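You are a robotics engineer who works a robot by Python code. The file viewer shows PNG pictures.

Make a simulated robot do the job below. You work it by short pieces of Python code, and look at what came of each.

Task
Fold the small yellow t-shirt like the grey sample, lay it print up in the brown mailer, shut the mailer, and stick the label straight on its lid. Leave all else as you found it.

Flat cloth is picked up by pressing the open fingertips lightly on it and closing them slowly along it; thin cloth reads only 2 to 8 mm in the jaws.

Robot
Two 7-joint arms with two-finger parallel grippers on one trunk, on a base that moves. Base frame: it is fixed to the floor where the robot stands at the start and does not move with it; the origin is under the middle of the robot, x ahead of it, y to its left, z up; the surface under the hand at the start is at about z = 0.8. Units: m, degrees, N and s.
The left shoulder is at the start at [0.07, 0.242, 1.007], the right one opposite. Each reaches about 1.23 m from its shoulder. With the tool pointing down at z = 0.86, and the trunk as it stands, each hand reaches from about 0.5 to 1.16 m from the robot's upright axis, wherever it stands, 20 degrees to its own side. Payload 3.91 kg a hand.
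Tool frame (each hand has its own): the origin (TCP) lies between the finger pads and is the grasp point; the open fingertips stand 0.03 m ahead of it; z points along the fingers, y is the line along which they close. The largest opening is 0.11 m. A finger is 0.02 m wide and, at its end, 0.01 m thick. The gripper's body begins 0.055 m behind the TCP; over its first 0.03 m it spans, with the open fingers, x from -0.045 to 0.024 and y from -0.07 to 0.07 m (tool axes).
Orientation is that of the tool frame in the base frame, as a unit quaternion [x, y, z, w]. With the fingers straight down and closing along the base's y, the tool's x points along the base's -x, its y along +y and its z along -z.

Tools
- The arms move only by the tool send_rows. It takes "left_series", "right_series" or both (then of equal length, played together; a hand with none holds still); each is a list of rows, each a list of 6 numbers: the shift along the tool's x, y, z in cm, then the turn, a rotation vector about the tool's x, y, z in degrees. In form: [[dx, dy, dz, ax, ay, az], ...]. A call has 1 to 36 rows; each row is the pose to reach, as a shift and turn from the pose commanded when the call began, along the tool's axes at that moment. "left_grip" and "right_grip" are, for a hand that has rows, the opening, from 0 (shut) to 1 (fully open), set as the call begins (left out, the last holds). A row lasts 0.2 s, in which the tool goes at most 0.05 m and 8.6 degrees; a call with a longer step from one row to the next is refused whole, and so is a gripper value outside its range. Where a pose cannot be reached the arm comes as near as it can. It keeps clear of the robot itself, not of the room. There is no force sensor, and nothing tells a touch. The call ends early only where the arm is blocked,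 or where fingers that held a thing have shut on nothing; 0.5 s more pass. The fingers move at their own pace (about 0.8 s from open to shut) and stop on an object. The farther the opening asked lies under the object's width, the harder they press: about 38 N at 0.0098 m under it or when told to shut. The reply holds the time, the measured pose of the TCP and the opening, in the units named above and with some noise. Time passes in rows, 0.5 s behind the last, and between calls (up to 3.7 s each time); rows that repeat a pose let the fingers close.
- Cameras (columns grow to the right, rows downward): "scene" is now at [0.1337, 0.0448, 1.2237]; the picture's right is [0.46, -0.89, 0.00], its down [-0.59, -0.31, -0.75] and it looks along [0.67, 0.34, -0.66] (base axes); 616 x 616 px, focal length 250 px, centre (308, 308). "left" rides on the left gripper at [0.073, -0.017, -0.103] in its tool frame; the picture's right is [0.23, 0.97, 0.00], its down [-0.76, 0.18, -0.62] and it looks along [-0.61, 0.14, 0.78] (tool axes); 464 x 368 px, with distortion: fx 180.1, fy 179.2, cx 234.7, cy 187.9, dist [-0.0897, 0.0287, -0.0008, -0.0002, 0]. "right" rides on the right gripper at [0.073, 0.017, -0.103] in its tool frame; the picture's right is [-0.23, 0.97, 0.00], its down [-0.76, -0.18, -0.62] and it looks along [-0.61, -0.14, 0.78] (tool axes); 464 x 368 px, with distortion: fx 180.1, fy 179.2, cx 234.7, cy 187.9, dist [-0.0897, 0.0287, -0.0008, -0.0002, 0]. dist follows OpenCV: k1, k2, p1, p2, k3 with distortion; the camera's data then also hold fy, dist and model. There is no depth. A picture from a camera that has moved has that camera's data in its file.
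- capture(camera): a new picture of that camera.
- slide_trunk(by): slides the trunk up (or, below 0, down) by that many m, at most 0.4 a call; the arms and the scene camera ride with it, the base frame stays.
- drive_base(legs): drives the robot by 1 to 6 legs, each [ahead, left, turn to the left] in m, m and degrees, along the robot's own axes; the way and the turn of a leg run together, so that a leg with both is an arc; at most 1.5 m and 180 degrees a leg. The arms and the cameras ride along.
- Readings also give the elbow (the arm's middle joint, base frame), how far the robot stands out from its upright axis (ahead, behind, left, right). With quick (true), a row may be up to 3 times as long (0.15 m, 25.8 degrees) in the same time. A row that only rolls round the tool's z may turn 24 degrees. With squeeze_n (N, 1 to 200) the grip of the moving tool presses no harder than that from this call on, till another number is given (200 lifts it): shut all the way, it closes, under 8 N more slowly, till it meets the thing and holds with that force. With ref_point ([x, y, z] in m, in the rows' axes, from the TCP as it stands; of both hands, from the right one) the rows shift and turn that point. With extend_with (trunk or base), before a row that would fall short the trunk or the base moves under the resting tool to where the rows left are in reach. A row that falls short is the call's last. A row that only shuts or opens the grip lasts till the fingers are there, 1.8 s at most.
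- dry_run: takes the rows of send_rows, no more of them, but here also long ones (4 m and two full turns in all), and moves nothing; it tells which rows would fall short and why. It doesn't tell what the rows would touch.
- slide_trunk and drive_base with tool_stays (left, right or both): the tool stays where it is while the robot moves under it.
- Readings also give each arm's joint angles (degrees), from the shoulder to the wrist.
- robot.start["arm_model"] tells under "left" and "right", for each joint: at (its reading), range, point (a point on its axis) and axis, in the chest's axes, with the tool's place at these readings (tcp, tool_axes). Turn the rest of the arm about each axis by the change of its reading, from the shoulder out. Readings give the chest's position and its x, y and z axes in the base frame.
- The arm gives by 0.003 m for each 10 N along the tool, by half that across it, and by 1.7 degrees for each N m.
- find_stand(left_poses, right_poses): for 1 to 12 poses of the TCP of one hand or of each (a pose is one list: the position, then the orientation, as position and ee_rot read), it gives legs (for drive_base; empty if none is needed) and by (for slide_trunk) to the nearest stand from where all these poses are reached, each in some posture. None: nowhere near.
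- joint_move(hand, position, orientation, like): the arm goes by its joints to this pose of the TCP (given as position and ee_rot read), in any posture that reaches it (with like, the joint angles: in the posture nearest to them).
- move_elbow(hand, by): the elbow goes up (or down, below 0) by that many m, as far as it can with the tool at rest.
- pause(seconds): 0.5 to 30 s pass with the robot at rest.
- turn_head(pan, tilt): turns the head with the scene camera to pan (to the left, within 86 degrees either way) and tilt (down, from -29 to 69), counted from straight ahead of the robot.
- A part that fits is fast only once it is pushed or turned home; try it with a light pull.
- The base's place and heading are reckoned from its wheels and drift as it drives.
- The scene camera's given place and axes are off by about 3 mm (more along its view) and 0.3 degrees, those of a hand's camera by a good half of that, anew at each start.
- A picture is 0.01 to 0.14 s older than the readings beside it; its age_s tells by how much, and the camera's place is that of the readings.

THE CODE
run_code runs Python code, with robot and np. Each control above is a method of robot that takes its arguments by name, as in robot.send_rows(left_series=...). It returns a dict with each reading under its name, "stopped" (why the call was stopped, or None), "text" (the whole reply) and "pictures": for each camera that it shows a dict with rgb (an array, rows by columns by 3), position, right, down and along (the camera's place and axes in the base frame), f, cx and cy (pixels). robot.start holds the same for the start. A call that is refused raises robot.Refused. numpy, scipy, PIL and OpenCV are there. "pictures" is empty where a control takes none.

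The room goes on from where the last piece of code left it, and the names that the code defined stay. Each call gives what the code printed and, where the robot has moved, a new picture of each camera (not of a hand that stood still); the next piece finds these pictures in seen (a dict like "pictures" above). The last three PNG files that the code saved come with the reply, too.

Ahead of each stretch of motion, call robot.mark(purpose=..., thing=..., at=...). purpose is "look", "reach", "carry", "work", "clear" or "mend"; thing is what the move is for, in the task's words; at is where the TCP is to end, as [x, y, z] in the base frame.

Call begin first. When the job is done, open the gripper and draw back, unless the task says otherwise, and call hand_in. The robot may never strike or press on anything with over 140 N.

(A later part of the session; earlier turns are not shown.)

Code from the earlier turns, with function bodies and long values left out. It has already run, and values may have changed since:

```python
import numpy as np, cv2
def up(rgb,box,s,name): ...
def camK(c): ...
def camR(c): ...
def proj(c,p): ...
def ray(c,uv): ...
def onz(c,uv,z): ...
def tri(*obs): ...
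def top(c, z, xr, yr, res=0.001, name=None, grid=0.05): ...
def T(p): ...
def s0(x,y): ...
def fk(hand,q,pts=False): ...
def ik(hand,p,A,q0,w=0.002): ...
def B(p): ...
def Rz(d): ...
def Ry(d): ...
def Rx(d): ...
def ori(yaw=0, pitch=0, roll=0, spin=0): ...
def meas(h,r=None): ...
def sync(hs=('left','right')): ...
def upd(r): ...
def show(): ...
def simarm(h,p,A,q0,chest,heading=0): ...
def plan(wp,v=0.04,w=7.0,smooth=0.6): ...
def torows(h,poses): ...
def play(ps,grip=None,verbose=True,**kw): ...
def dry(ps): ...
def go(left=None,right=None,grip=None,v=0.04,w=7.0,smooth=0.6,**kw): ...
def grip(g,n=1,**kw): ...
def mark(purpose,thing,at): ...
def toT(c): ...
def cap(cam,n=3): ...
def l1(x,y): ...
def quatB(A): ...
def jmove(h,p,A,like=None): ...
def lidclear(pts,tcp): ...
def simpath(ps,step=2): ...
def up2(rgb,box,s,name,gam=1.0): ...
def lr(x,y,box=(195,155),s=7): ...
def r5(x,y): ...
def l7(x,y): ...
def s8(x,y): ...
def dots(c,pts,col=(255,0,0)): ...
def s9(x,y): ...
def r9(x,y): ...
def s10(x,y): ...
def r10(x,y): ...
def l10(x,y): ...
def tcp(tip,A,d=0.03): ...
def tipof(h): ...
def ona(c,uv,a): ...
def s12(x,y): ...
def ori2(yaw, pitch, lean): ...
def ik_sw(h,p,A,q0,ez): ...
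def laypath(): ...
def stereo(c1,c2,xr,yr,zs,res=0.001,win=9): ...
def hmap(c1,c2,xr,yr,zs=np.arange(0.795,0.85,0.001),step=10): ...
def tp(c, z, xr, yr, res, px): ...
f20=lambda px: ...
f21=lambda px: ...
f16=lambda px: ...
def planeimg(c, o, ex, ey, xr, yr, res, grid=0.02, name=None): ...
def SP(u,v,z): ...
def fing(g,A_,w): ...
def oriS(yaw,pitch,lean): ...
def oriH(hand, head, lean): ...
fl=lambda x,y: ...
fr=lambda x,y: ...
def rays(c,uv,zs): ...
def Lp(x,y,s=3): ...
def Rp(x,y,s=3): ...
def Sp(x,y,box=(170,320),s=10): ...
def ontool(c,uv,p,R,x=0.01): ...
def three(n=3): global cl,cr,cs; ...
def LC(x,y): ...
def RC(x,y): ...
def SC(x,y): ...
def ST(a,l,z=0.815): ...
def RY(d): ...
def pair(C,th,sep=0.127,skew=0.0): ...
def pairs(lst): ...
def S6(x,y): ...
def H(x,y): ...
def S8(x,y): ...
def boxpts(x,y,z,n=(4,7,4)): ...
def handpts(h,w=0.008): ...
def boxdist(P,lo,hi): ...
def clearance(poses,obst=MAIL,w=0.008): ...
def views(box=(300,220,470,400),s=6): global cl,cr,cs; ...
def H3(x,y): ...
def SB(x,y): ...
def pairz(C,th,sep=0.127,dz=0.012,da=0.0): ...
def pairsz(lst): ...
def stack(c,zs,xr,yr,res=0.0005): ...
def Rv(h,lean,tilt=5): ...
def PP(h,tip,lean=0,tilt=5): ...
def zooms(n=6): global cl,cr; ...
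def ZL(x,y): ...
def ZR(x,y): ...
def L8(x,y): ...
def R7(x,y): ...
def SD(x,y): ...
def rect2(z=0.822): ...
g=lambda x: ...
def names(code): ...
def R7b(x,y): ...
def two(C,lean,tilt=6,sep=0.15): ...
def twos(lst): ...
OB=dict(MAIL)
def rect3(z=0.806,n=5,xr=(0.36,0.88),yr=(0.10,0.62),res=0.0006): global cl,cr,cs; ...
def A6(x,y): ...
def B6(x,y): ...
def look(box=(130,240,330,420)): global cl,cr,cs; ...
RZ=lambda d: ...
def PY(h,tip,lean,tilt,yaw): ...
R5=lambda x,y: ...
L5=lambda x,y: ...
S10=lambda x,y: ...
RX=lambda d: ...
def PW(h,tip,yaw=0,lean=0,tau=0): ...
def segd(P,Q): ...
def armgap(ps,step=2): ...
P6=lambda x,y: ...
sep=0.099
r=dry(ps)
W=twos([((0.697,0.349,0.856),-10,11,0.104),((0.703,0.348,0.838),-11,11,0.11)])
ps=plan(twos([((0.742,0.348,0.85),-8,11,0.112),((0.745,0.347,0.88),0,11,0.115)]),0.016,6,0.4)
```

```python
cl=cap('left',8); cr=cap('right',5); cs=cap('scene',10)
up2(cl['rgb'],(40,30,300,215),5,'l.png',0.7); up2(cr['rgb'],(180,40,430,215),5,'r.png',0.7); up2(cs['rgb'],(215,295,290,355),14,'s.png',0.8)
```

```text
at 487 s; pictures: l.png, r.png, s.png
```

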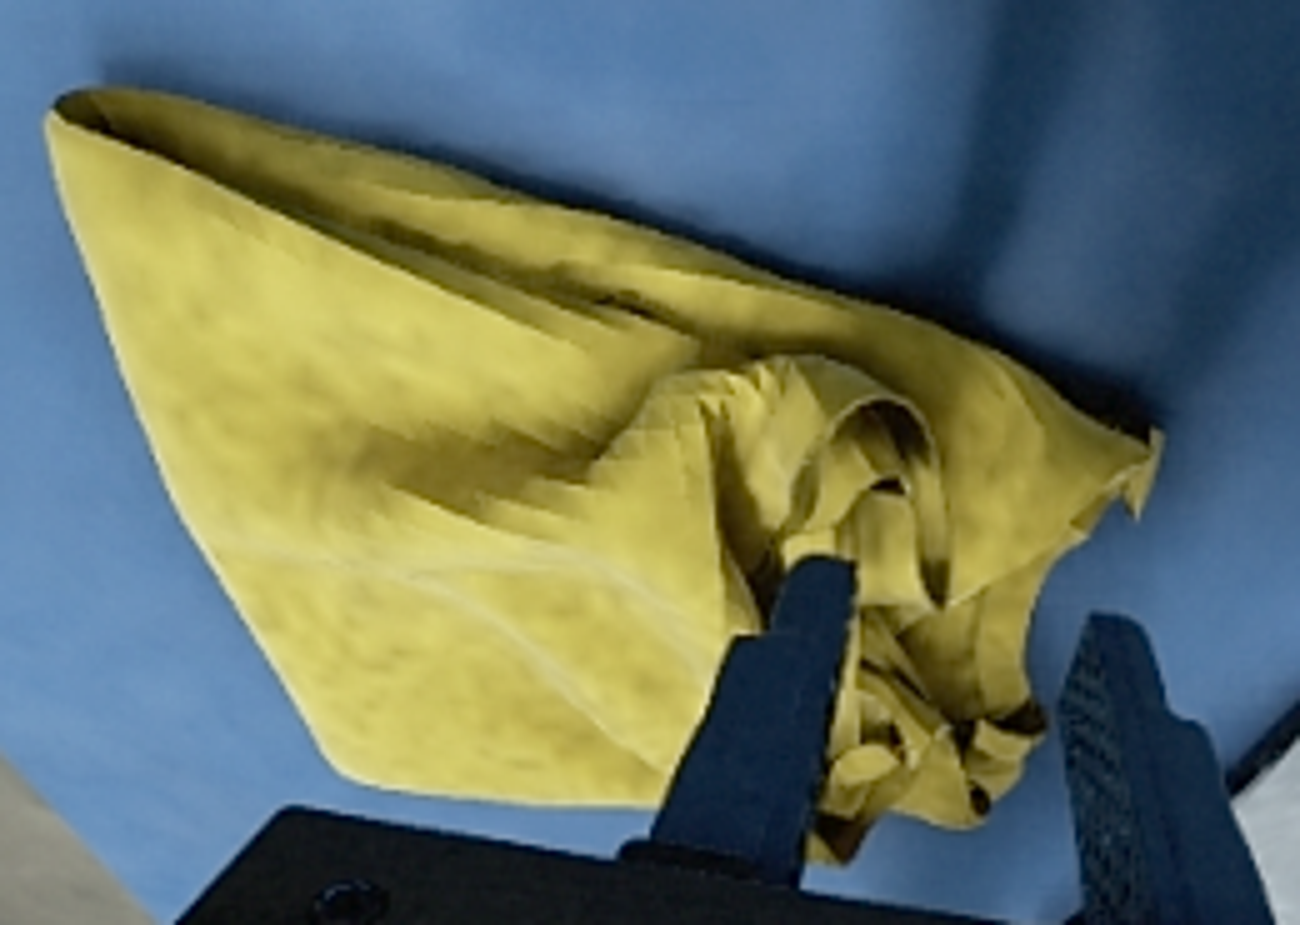

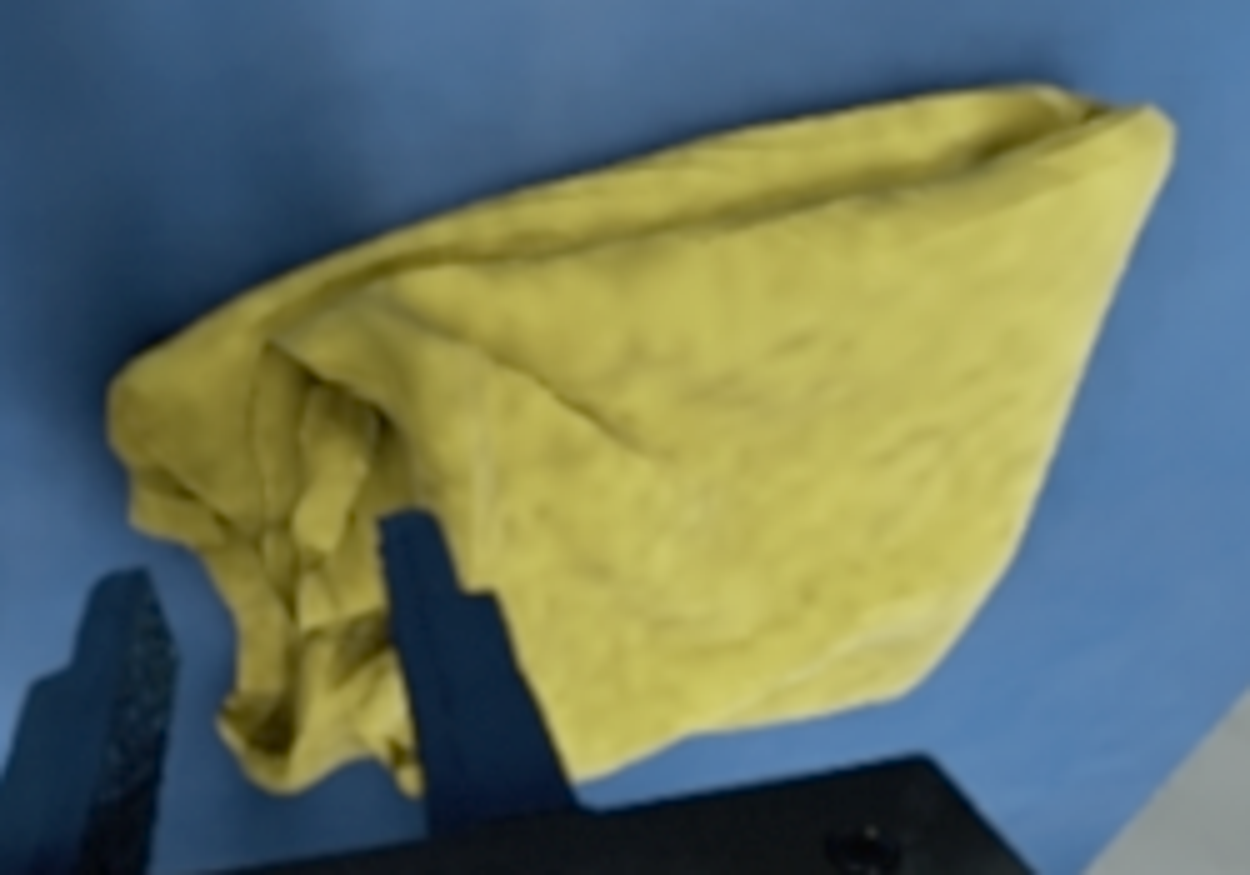

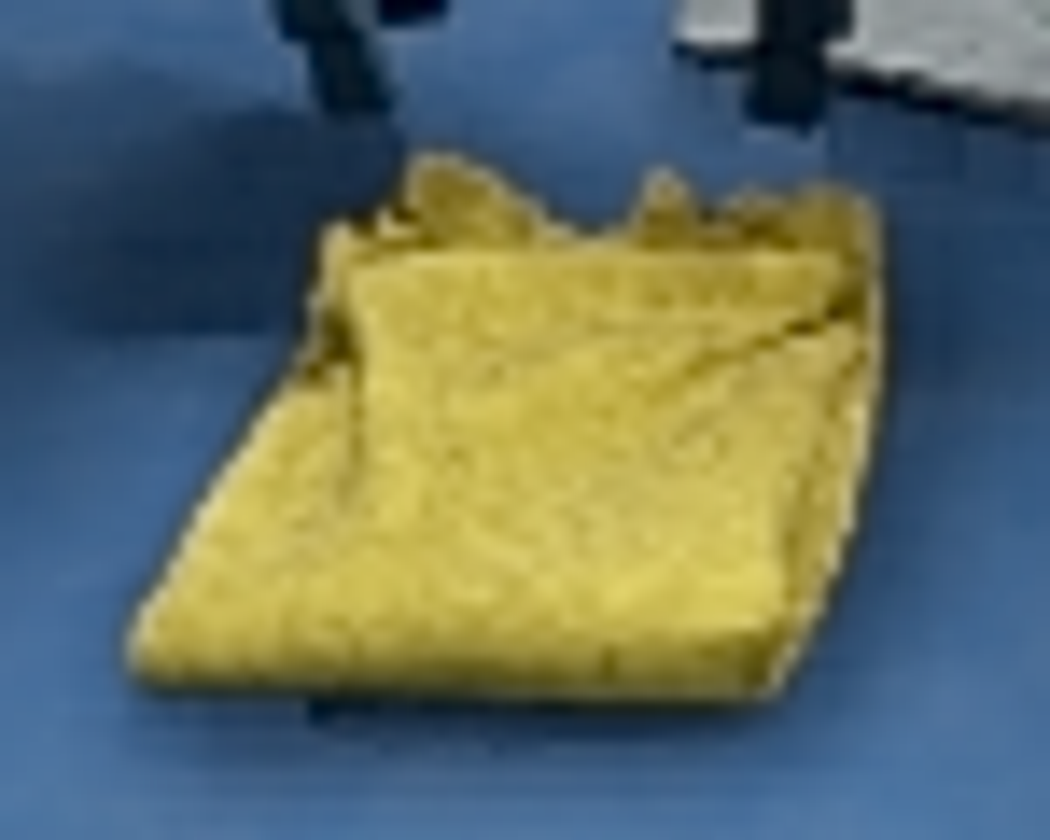

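```python
L5=lambda x,y:Sp(x,y,(40,30),5); R5=lambda x,y:Sp(x,y,(180,40),5); S14=lambda x,y:Sp(x,y,(215,295),14)
def pr(nm,*o):
    p,e=tri(*o); print(nm,np.round(p,3),np.round(e,4))
pr('L loop top',(cl,L5(875,400)),(cs,S14(335,228)))
pr('L loop top r',(cl,L5(875,400)),(cr,R5(410,795)))
pr('front hem L',(cl,L5(705,402)),(cs,S14(352,268)))
pr('R corner',(cr,R5(270,345)),(cs,S14(850,262)))
pr('R corner l',(cr,R5(270,345)),(cl,L5(845,862)))
pr('flap end',(cl,L5(937,605)),(cr,R5(350,760)))
pr('L tip',(cl,L5(1150,440)),(cr,R5(280,795)))
pr('R tip',(cl,L5(975,825)),(cr,R5(112,400)))
pr('collar R',(cl,L5(1040,715)),(cr,R5(135,525)))
pr('crease L',(cl,L5(48,118)),(cs,S14(135,650)))
pr('crease R',(cr,R5(1172,130)),(cs,S14(785,640)))
pr('tab',(cl,L5(835,775)),(cr,R5(320,548)))
```

```text
L loop top [0.72  0.421 0.843] [0.002 0.002]
L loop top r [0.724 0.418 0.833] [0.0056 0.0056]
front hem L [0.694 0.412 0.847] [0.0067 0.0067]
R corner [0.74  0.275 0.826] [0.0031 0.0031]
R corner l [0.735 0.269 0.833] [0.0045 0.0045]
flap end [0.741 0.382 0.844] [0.0027 0.0027]
L tip [0.773 0.419 0.824] [0.0015 0.0015]
R tip [0.772 0.279 0.818] [0.0035 0.0035]
collar R [0.782 0.319 0.805] [0.0035 0.0035]
crease L [0.572 0.429 0.821] [0.0017 0.0017]
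crease R [0.58  0.265 0.832] [0.0024 0.0024]
tab [0.731 0.314 0.838] [0.0079 0.0079]
at 487 s; pictures: none, as the robot has not moved
```

```python
Cl=0.349; sep=0.112
W=twos([((0.735,Cl,0.872),-4,11,sep),((0.733,Cl,0.8155),-5,11,sep),((0.76,Cl,0.815),-7,11,sep),((0.752,Cl,0.806),-6,11,sep)])
ps=plan(W,0.012,6,0.4); clearance(ps,obst=OB,w=0.11); simpath(ps); r=dry(ps); print(r['text'][:300])
```

```text
left {'lid': (0.259, 'body'), 'front': (0.382, 'body'), 'lwall': (0.322, 'body'), 'rwall': (0.609, 'body'), 'disp': (0.05, 'cam')}
right {'lid': (0.044, 'cam'), 'front': (0.261, 'cam'), 'lwall': (0.121, 'cam'), 'rwall': (0.402, 'cam'), 'disp': (0.245, 'body')}
left q [ 69.  37. -72.  63.  86. -88. -67.] elbow [0.3  0.61 1.06] lid clear 0.235 ik err 0.0 lmax 0.64
right q [ 78.  -7. -89.  38.  93. -79. -46.] elbow [ 0.4  -0.07  1.09] lid clear 0.001 ik err 0.0 lmax 0.26
dry: 11 rows; every row is in reach
every row is in reach
at 487 s; pictures: scene
```

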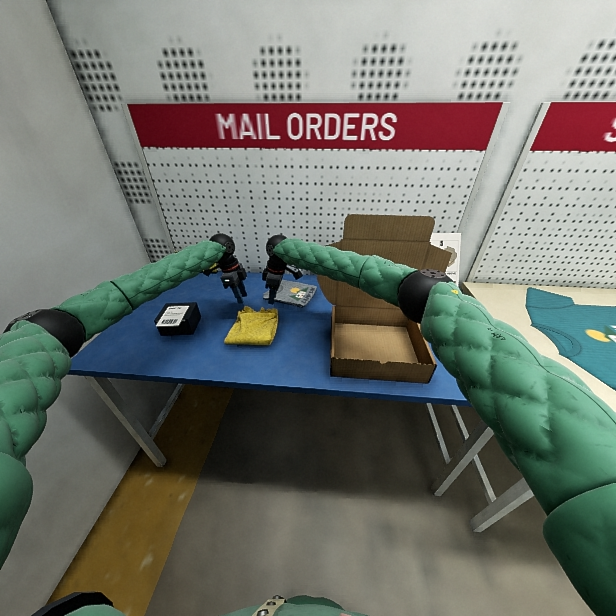

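```python
def tw(C,lean,sep=0.112,tl=12,tr=8):
    return PP('left',(C[0],C[1]+sep/2,C[2]),lean,tl),PP('right',(C[0],C[1]-sep/2,C[2]),lean,tr)
def tws(lst):
    P=[tw(*x) for x in lst]; return {'left':[p[0] for p in P],'right':[p[1] for p in P]}
mark('reach','yellow t-shirt',(0.735,0.411,0.845))
play(plan(tws([((0.733,Cl,0.862),-4),((0.733,Cl,0.816),-5)]),[0.002,0.009],6,0.4),grip={'left':1,'right':1})
cl=cap('left',4); cr=cap('right',4)
up2(cl['rgb'],(80,60,340,235),5,'l.png',0.6); up2(cr['rgb'],(130,60,390,235),5,'r.png',0.6)
```

```text
t 490.6 stopped None base [-0.2095, 0.0146, 14.1] chest [-0.1842  0.0713  1.2015]
left [0.7359 0.4102 0.8451] z [-0.09 -0.21 -0.97] y [ 1.   -0.01 -0.09] w 0.1099 elbow [0.2785 0.6376 1.061 ] q [69.2, 41.1, -71.0, 70.2, 86.3, -88.1, -63.4] err mm [ 0.3 -1.1 -0.1]
right [0.7358 0.2878 0.8465] z [-0.09  0.14 -0.99] y [-1.    0.    0.09] w 0.1099 elbow [ 0.4005 -0.105   1.111 ] q [80.3, -3.7, -90.9, 47.0, 91.8, -79.6, -39.7] err mm [ 0.2 -1.   0.9]
at 491 s; pictures: scene, right, left, l.png, r.png
```

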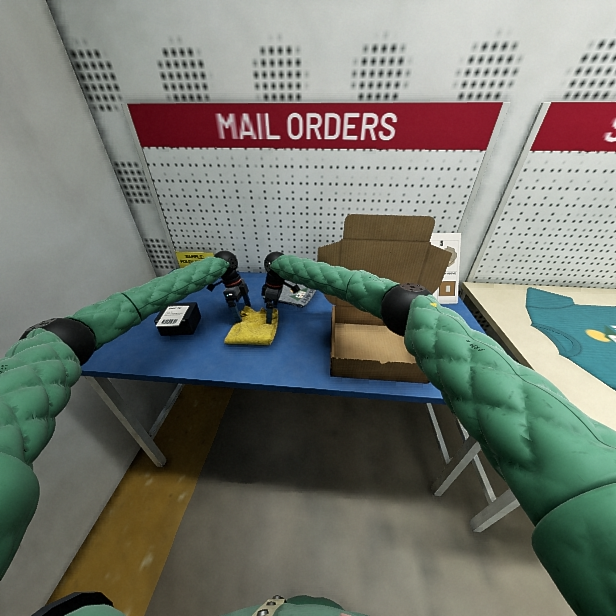

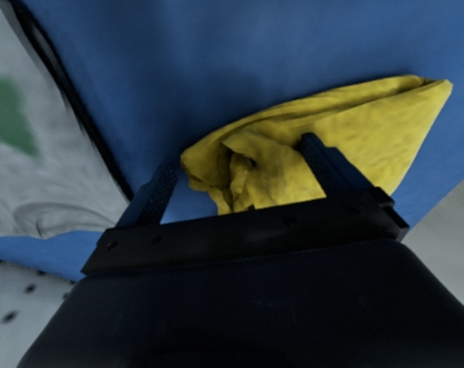

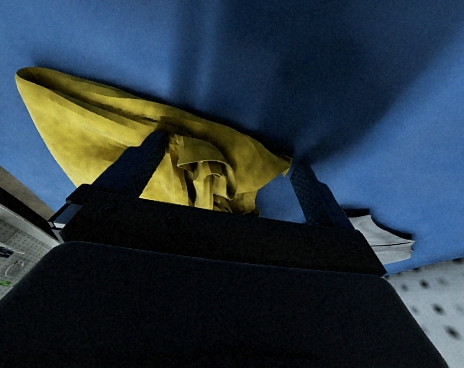

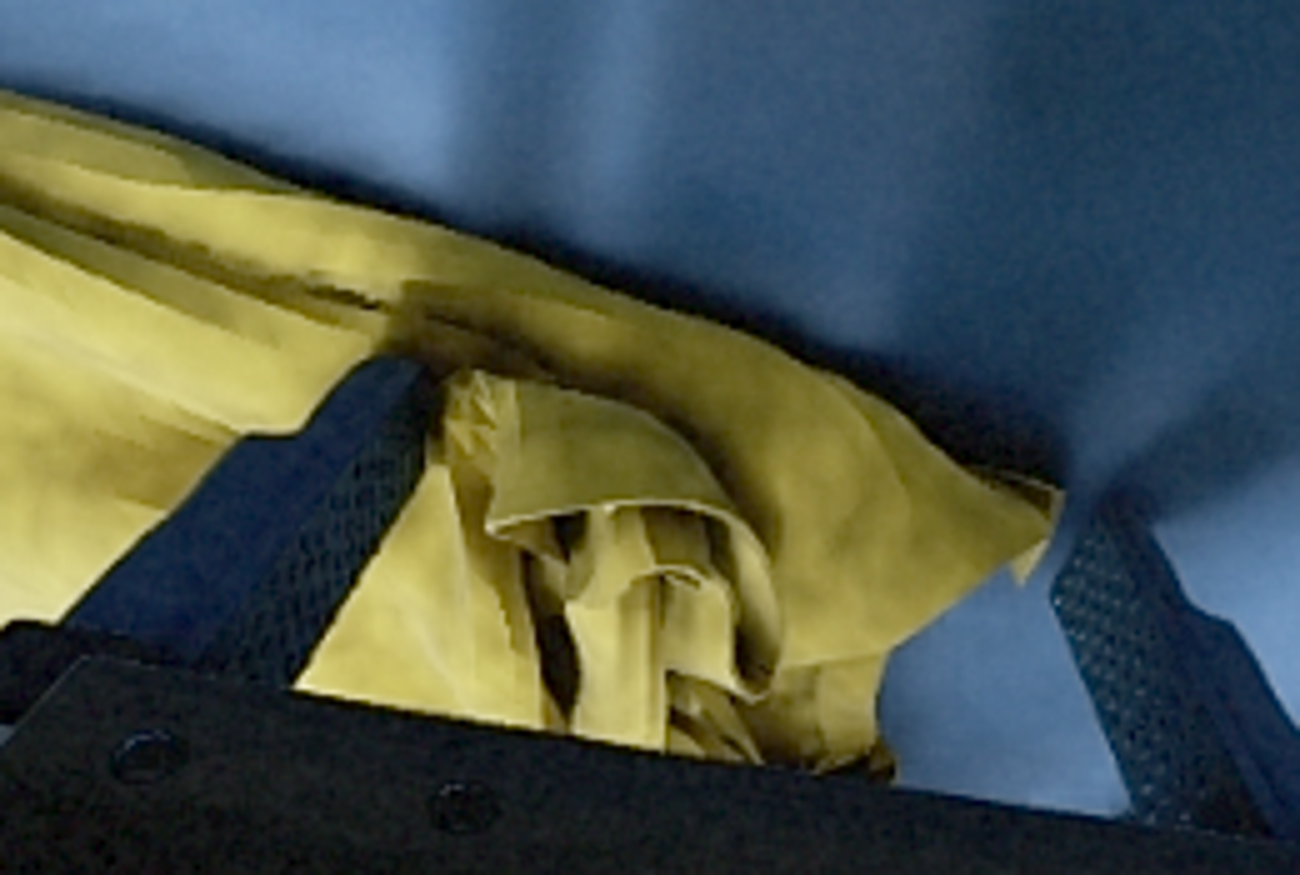

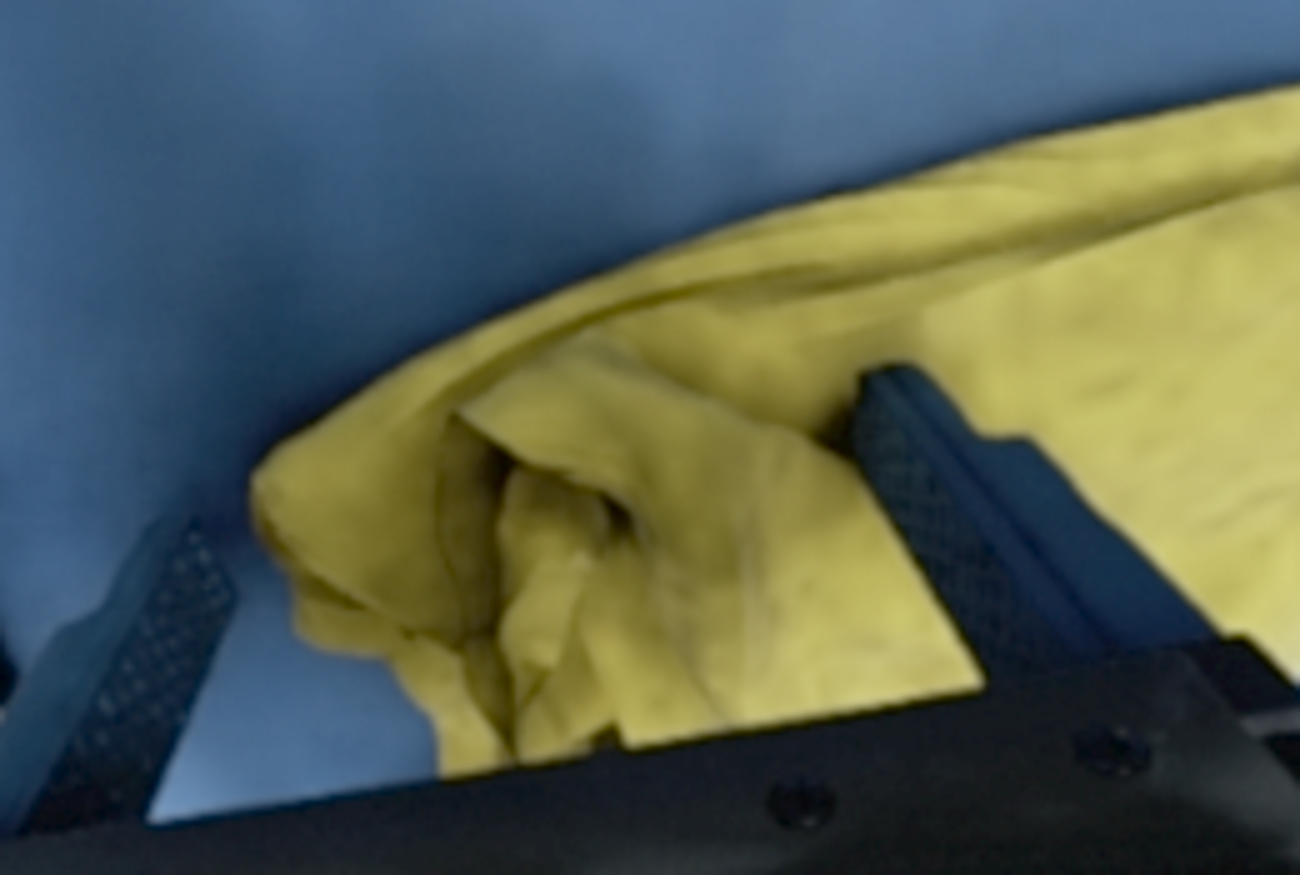

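```python
mark('work','yellow t-shirt',(0.755,0.411,0.844))
play(plan(tws([((0.7525,Cl,0.8145),-7)]),0.0032,6,0),grip={'left':0.636,'right':0.636})
cl=cap('left',4); cr=cap('right',4); cs=cap('scene',6)
up2(cl['rgb'],(0,40,340,235),4,'l.png',0.6); up2(cr['rgb'],(124,40,464,235),4,'r.png',0.6); up2(cs['rgb'],(215,295,290,355),14,'s.png',0.8)
```

```text
t 493.0 stopped None base [-0.2095, 0.0146, 14.1] chest [-0.1842  0.0714  1.2015]
left [0.7562 0.4107 0.8434] z [-0.12 -0.21 -0.97] y [ 0.99  0.   -0.12] w 0.0703 elbow [0.2948 0.616  1.062 ] q [70.1, 38.3, -71.0, 64.6, 86.7, -89.6, -65.6] err mm [ 0.1 -0.6 -0.2]
right [0.7567 0.2881 0.845 ] z [-0.12  0.14 -0.98] y [-0.99  0.    0.12] w 0.07 elbow [ 0.3947 -0.0706  1.109 ] q [79.9, -7.3, -89.6, 37.9, 93.0, -81.7, -45.3] err mm [ 0.6 -0.7  1. ]
at 493 s; pictures: scene, right, left, l.png, r.png, s.png
```

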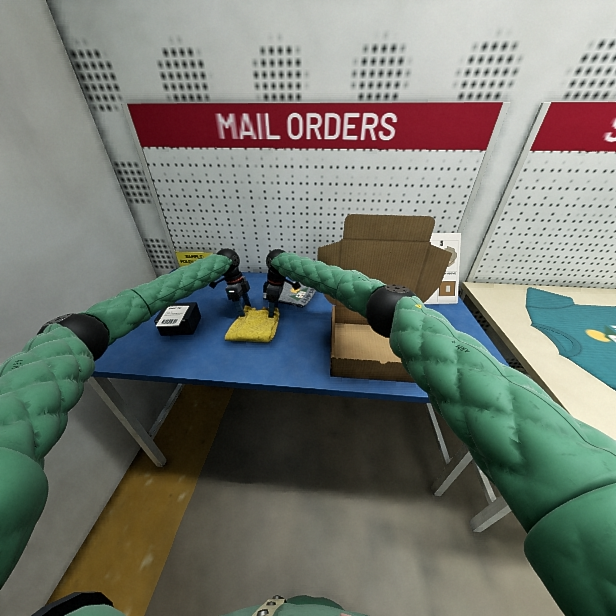

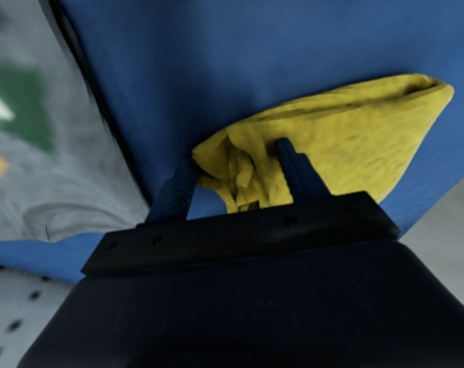

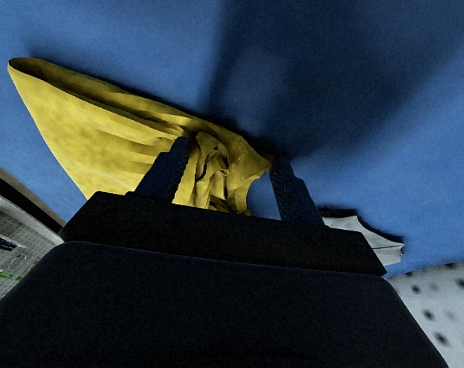

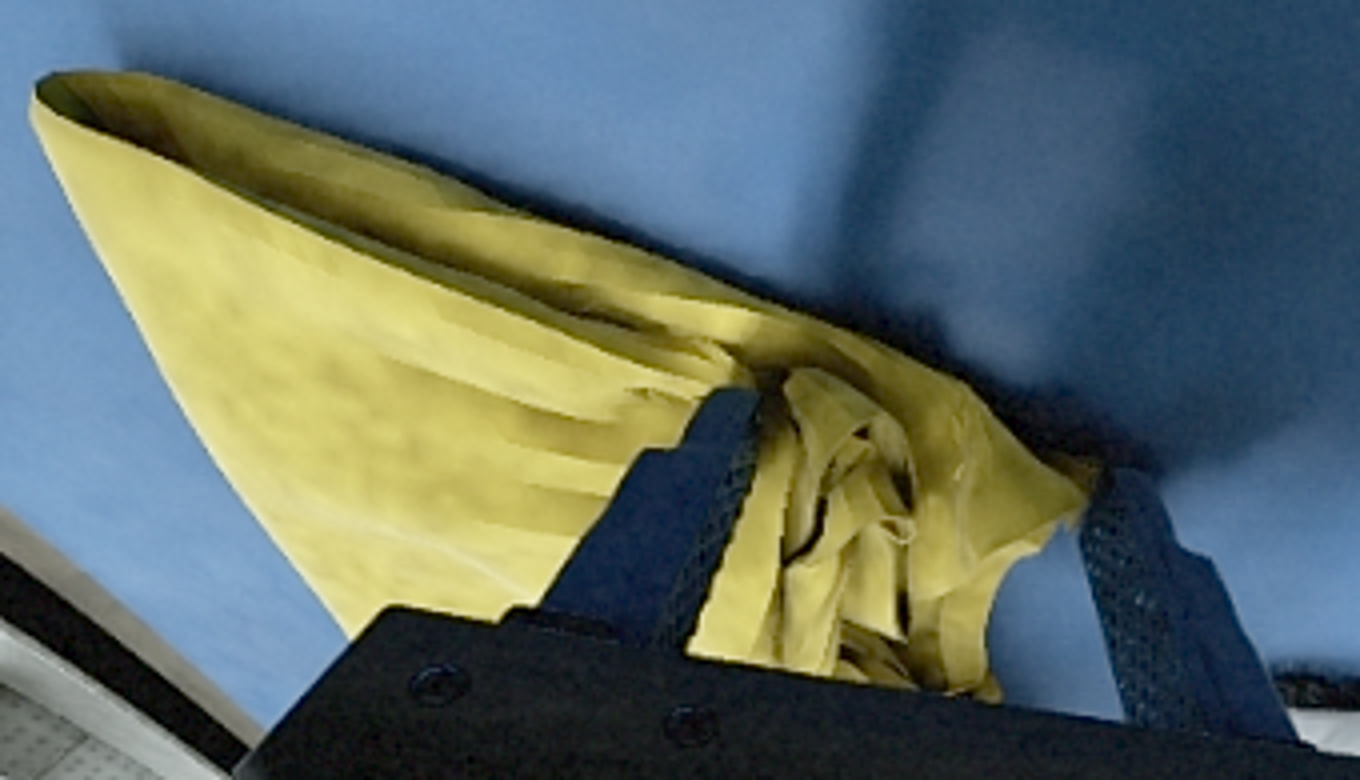

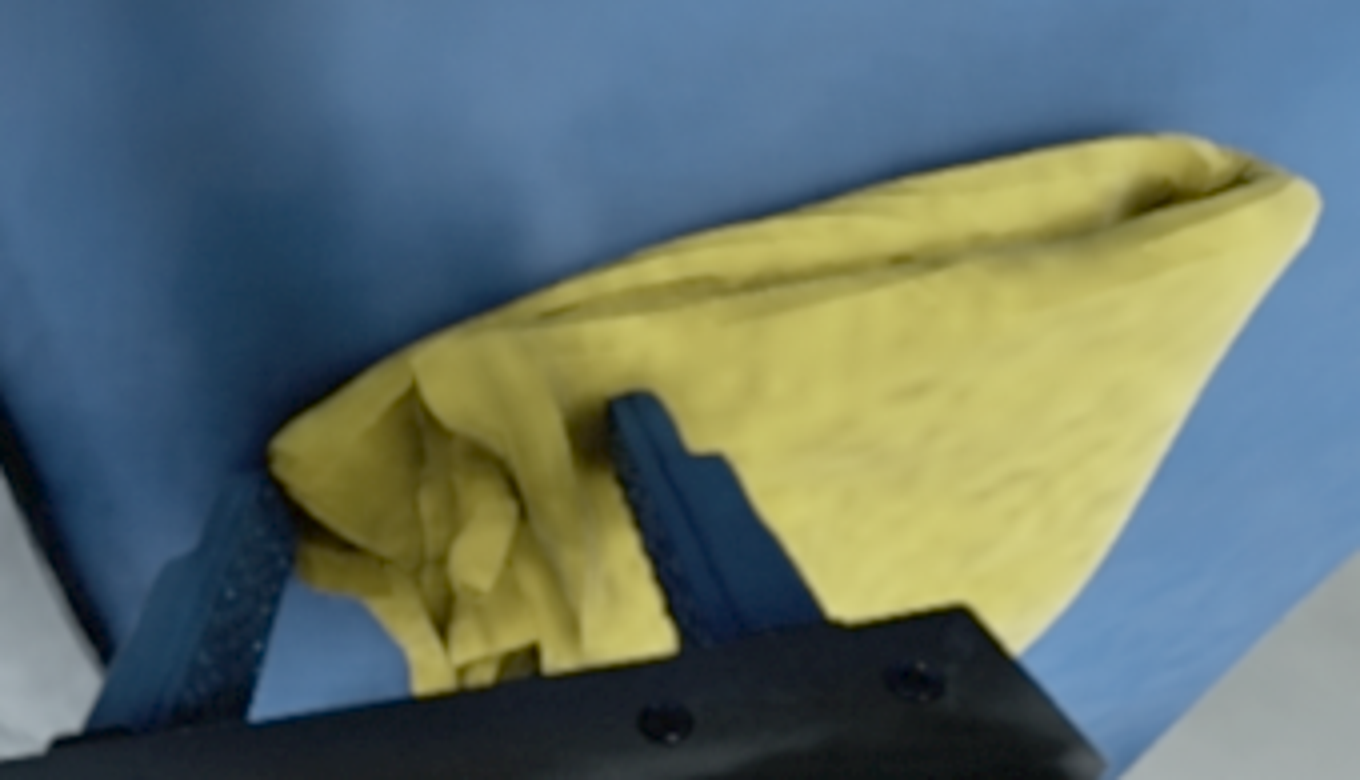

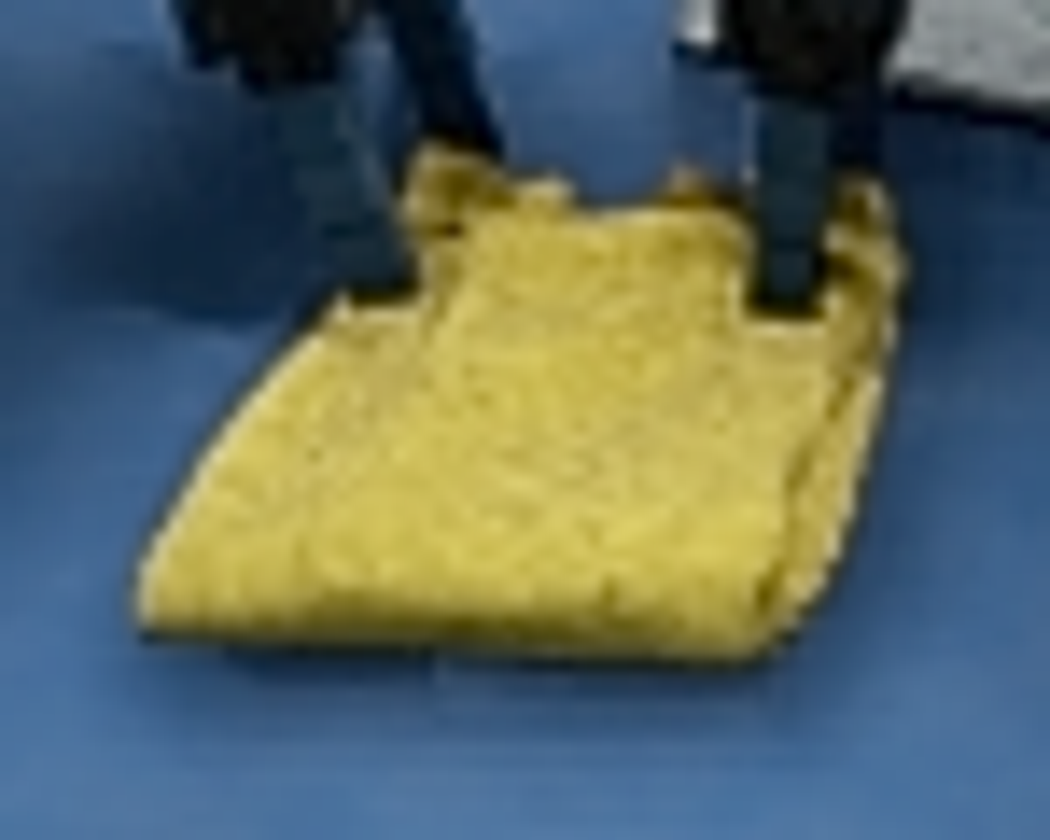

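```python
mark('reach','yellow t-shirt',(0.735,0.411,0.835))
play(plan(tws([((0.7525,Cl,0.8078),-7)]),0.003,6,0),verbose=False)
play(plan(tws([((0.7315,Cl,0.806),-7)]),0.0023,6,0),grip={'left':0,'right':0})
cl=cap('left',4); cr=cap('right',4); cs=cap('scene',6)
up2(cl['rgb'],(0,40,340,235),4,'l.png',0.6); up2(cr['rgb'],(124,40,464,235),4,'r.png',0.6); up2(cs['rgb'],(215,295,290,355),14,'s.png',0.8)
```

```text
t 497.6 stopped None base [-0.2095, 0.0145, 14.0] chest [-0.1861  0.0709  1.2016]
left [0.7346 0.4102 0.8372] z [-0.12 -0.21 -0.97] y [ 0.99 -0.   -0.12] w 0.0135 elbow [0.2824 0.6325 1.059 ] q [69.3, 40.4, -71.9, 68.5, 87.3, -88.8, -63.8] err mm [-0.4 -1.1  2.1]
right [0.7356 0.2888 0.8384] z [-0.12  0.14 -0.98] y [-0.99 -0.    0.12] w 0.0122 elbow [ 0.3982 -0.0941  1.106 ] q [79.7, -4.9, -91.0, 44.1, 93.2, -80.4, -41.7] err mm [ 0.5 -0.   2.9]
at 498 s; pictures: scene, right, left, l.png, r.png, s.png
```

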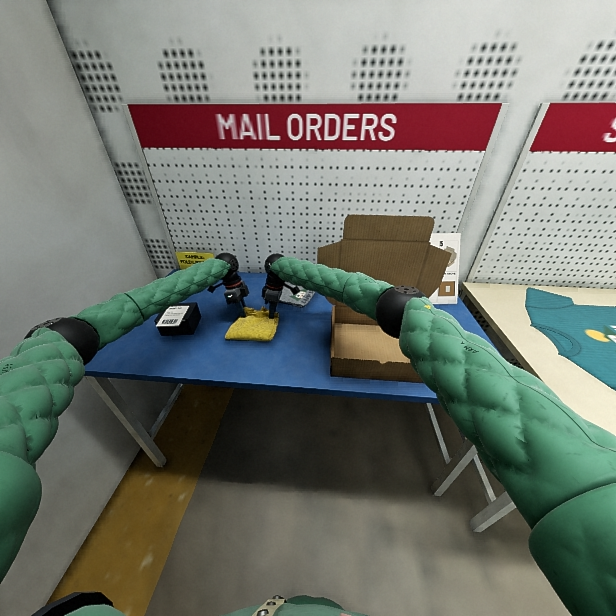

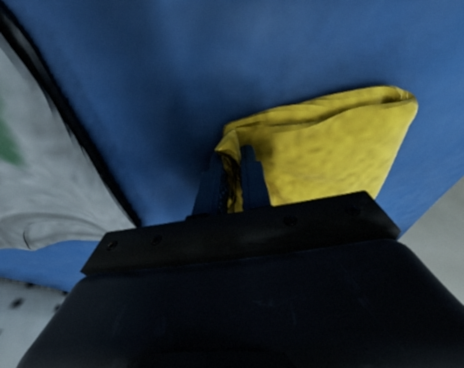

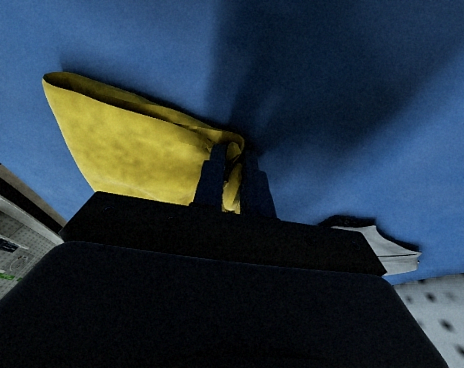

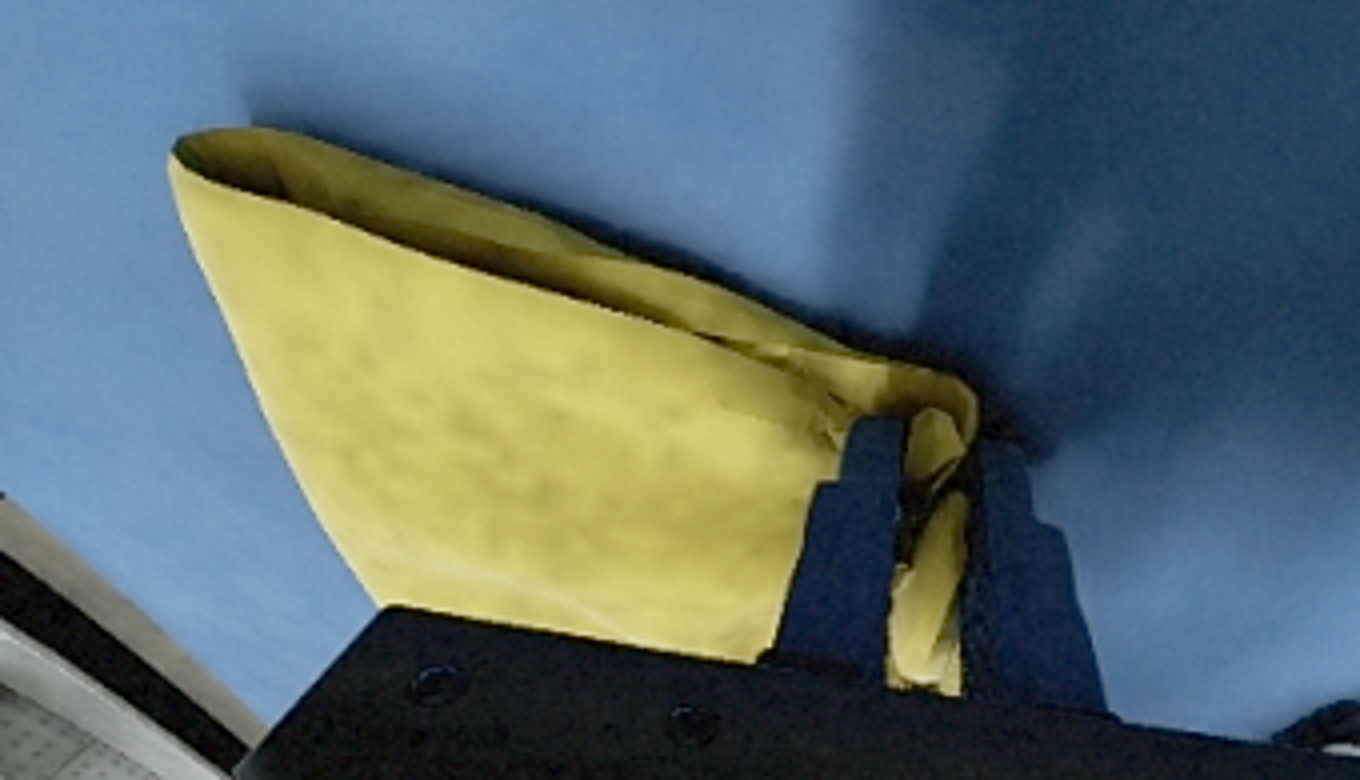

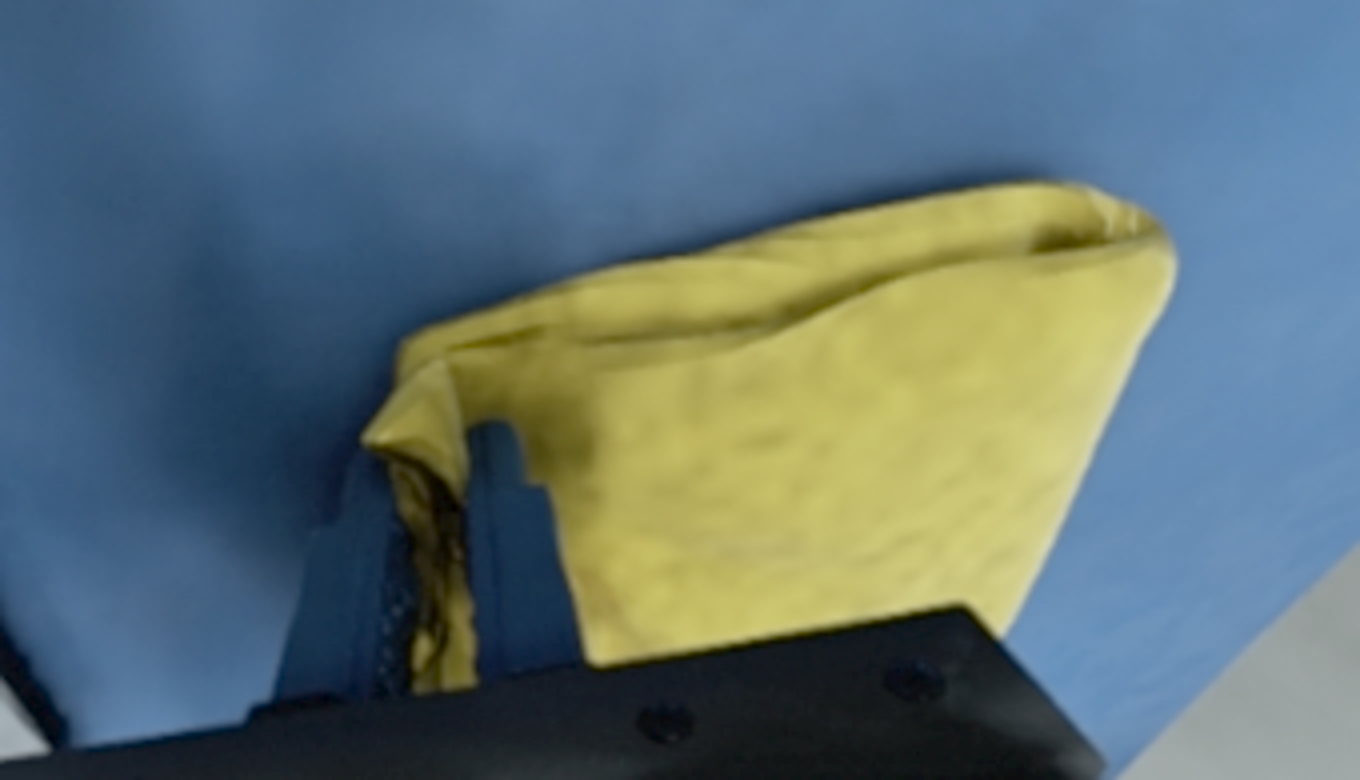

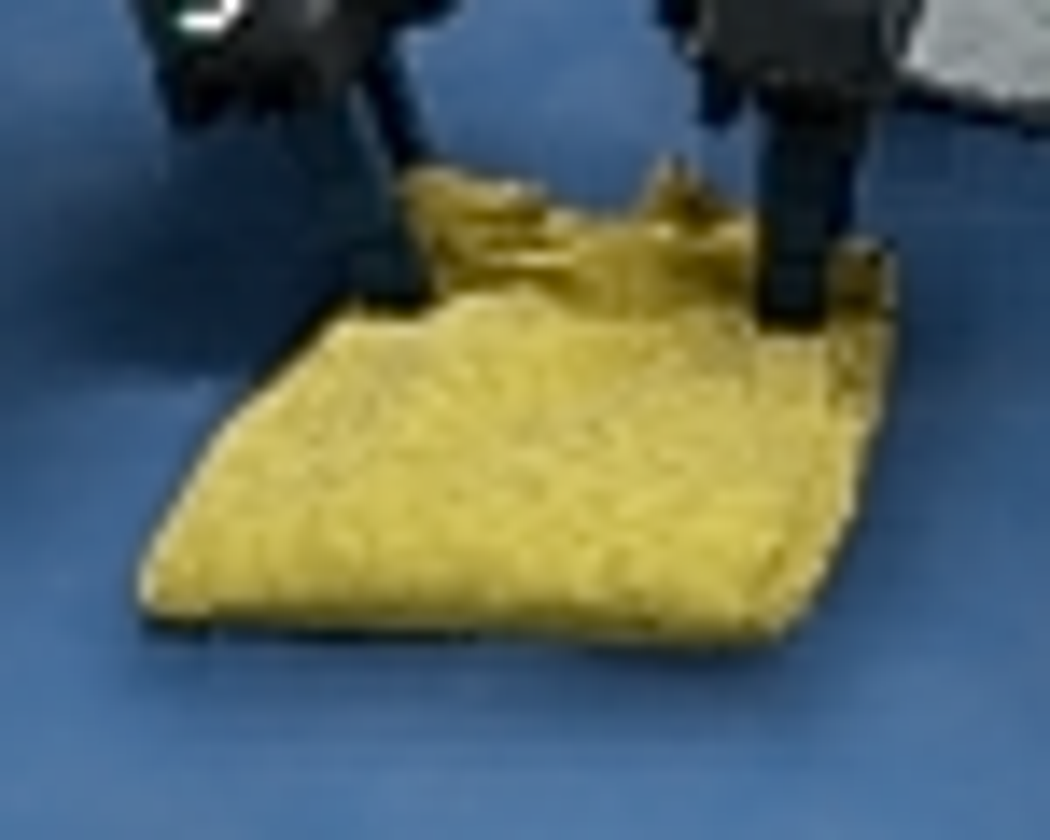

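```python
W=tws([((0.722,Cl,0.85),-6),((0.67,Cl,0.92),0),((0.61,Cl-0.01,0.98),8),((0.575,Cl-0.05,1.06),15)])
ps=plan(W,0.025,6,0.6); clearance(ps,obst=OB,w=0.013); r=dry(ps); print(r['text'][:80])
if 'every row' in r['text']:
    mark('carry','yellow t-shirt',(0.567,0.36,1.088))
    play(ps); look((160,210,360,390))
```

```text
left {'lid': (0.235, 'body'), 'front': (0.349, 'fingers'), 'lwall': (0.324, 'body'), 'rwall': (0.602, 'fingers'), 'disp': (0.05, 'cam')}
right {'lid': (0.054, 'cam'), 'front': (0.235, 'cam'), 'lwall': (0.128, 'cam'), 'rwall': (0.412, 'cam'), 'disp': (0.241, 'body')}
dry: 15 rows; every row is in reach
every row is in reach
t 501.5 stopped None base [-0.2095, 0.0145, 14.0] chest [-0.1867  0.0705  1.2018]
left [0.5673 0.3609 1.0875] z [ 0.25 -0.21 -0.94] y [0.97 0.   0.26] w 0.0119 elbow [0.1797 0.7498 1.139 ] q [75.3, 58.1, -63.1, 111.9, 83.4, -87.2, -40.5] err mm [-0.1 -0.3 -0.8]
right [0.5673 0.2382 1.0899] z [ 0.25  0.14 -0.96] y [-0.97 -0.   -0.26] w 0.0109 elbow [ 0.3989 -0.2808  1.262 ] q [96.4, 15.0, -89.3, 96.9, 82.1, -81.4, -8.3] err mm [-0.  -0.6  1.2]
at 503 s; pictures: scene, right, left, l.png, r.png, s.png
```

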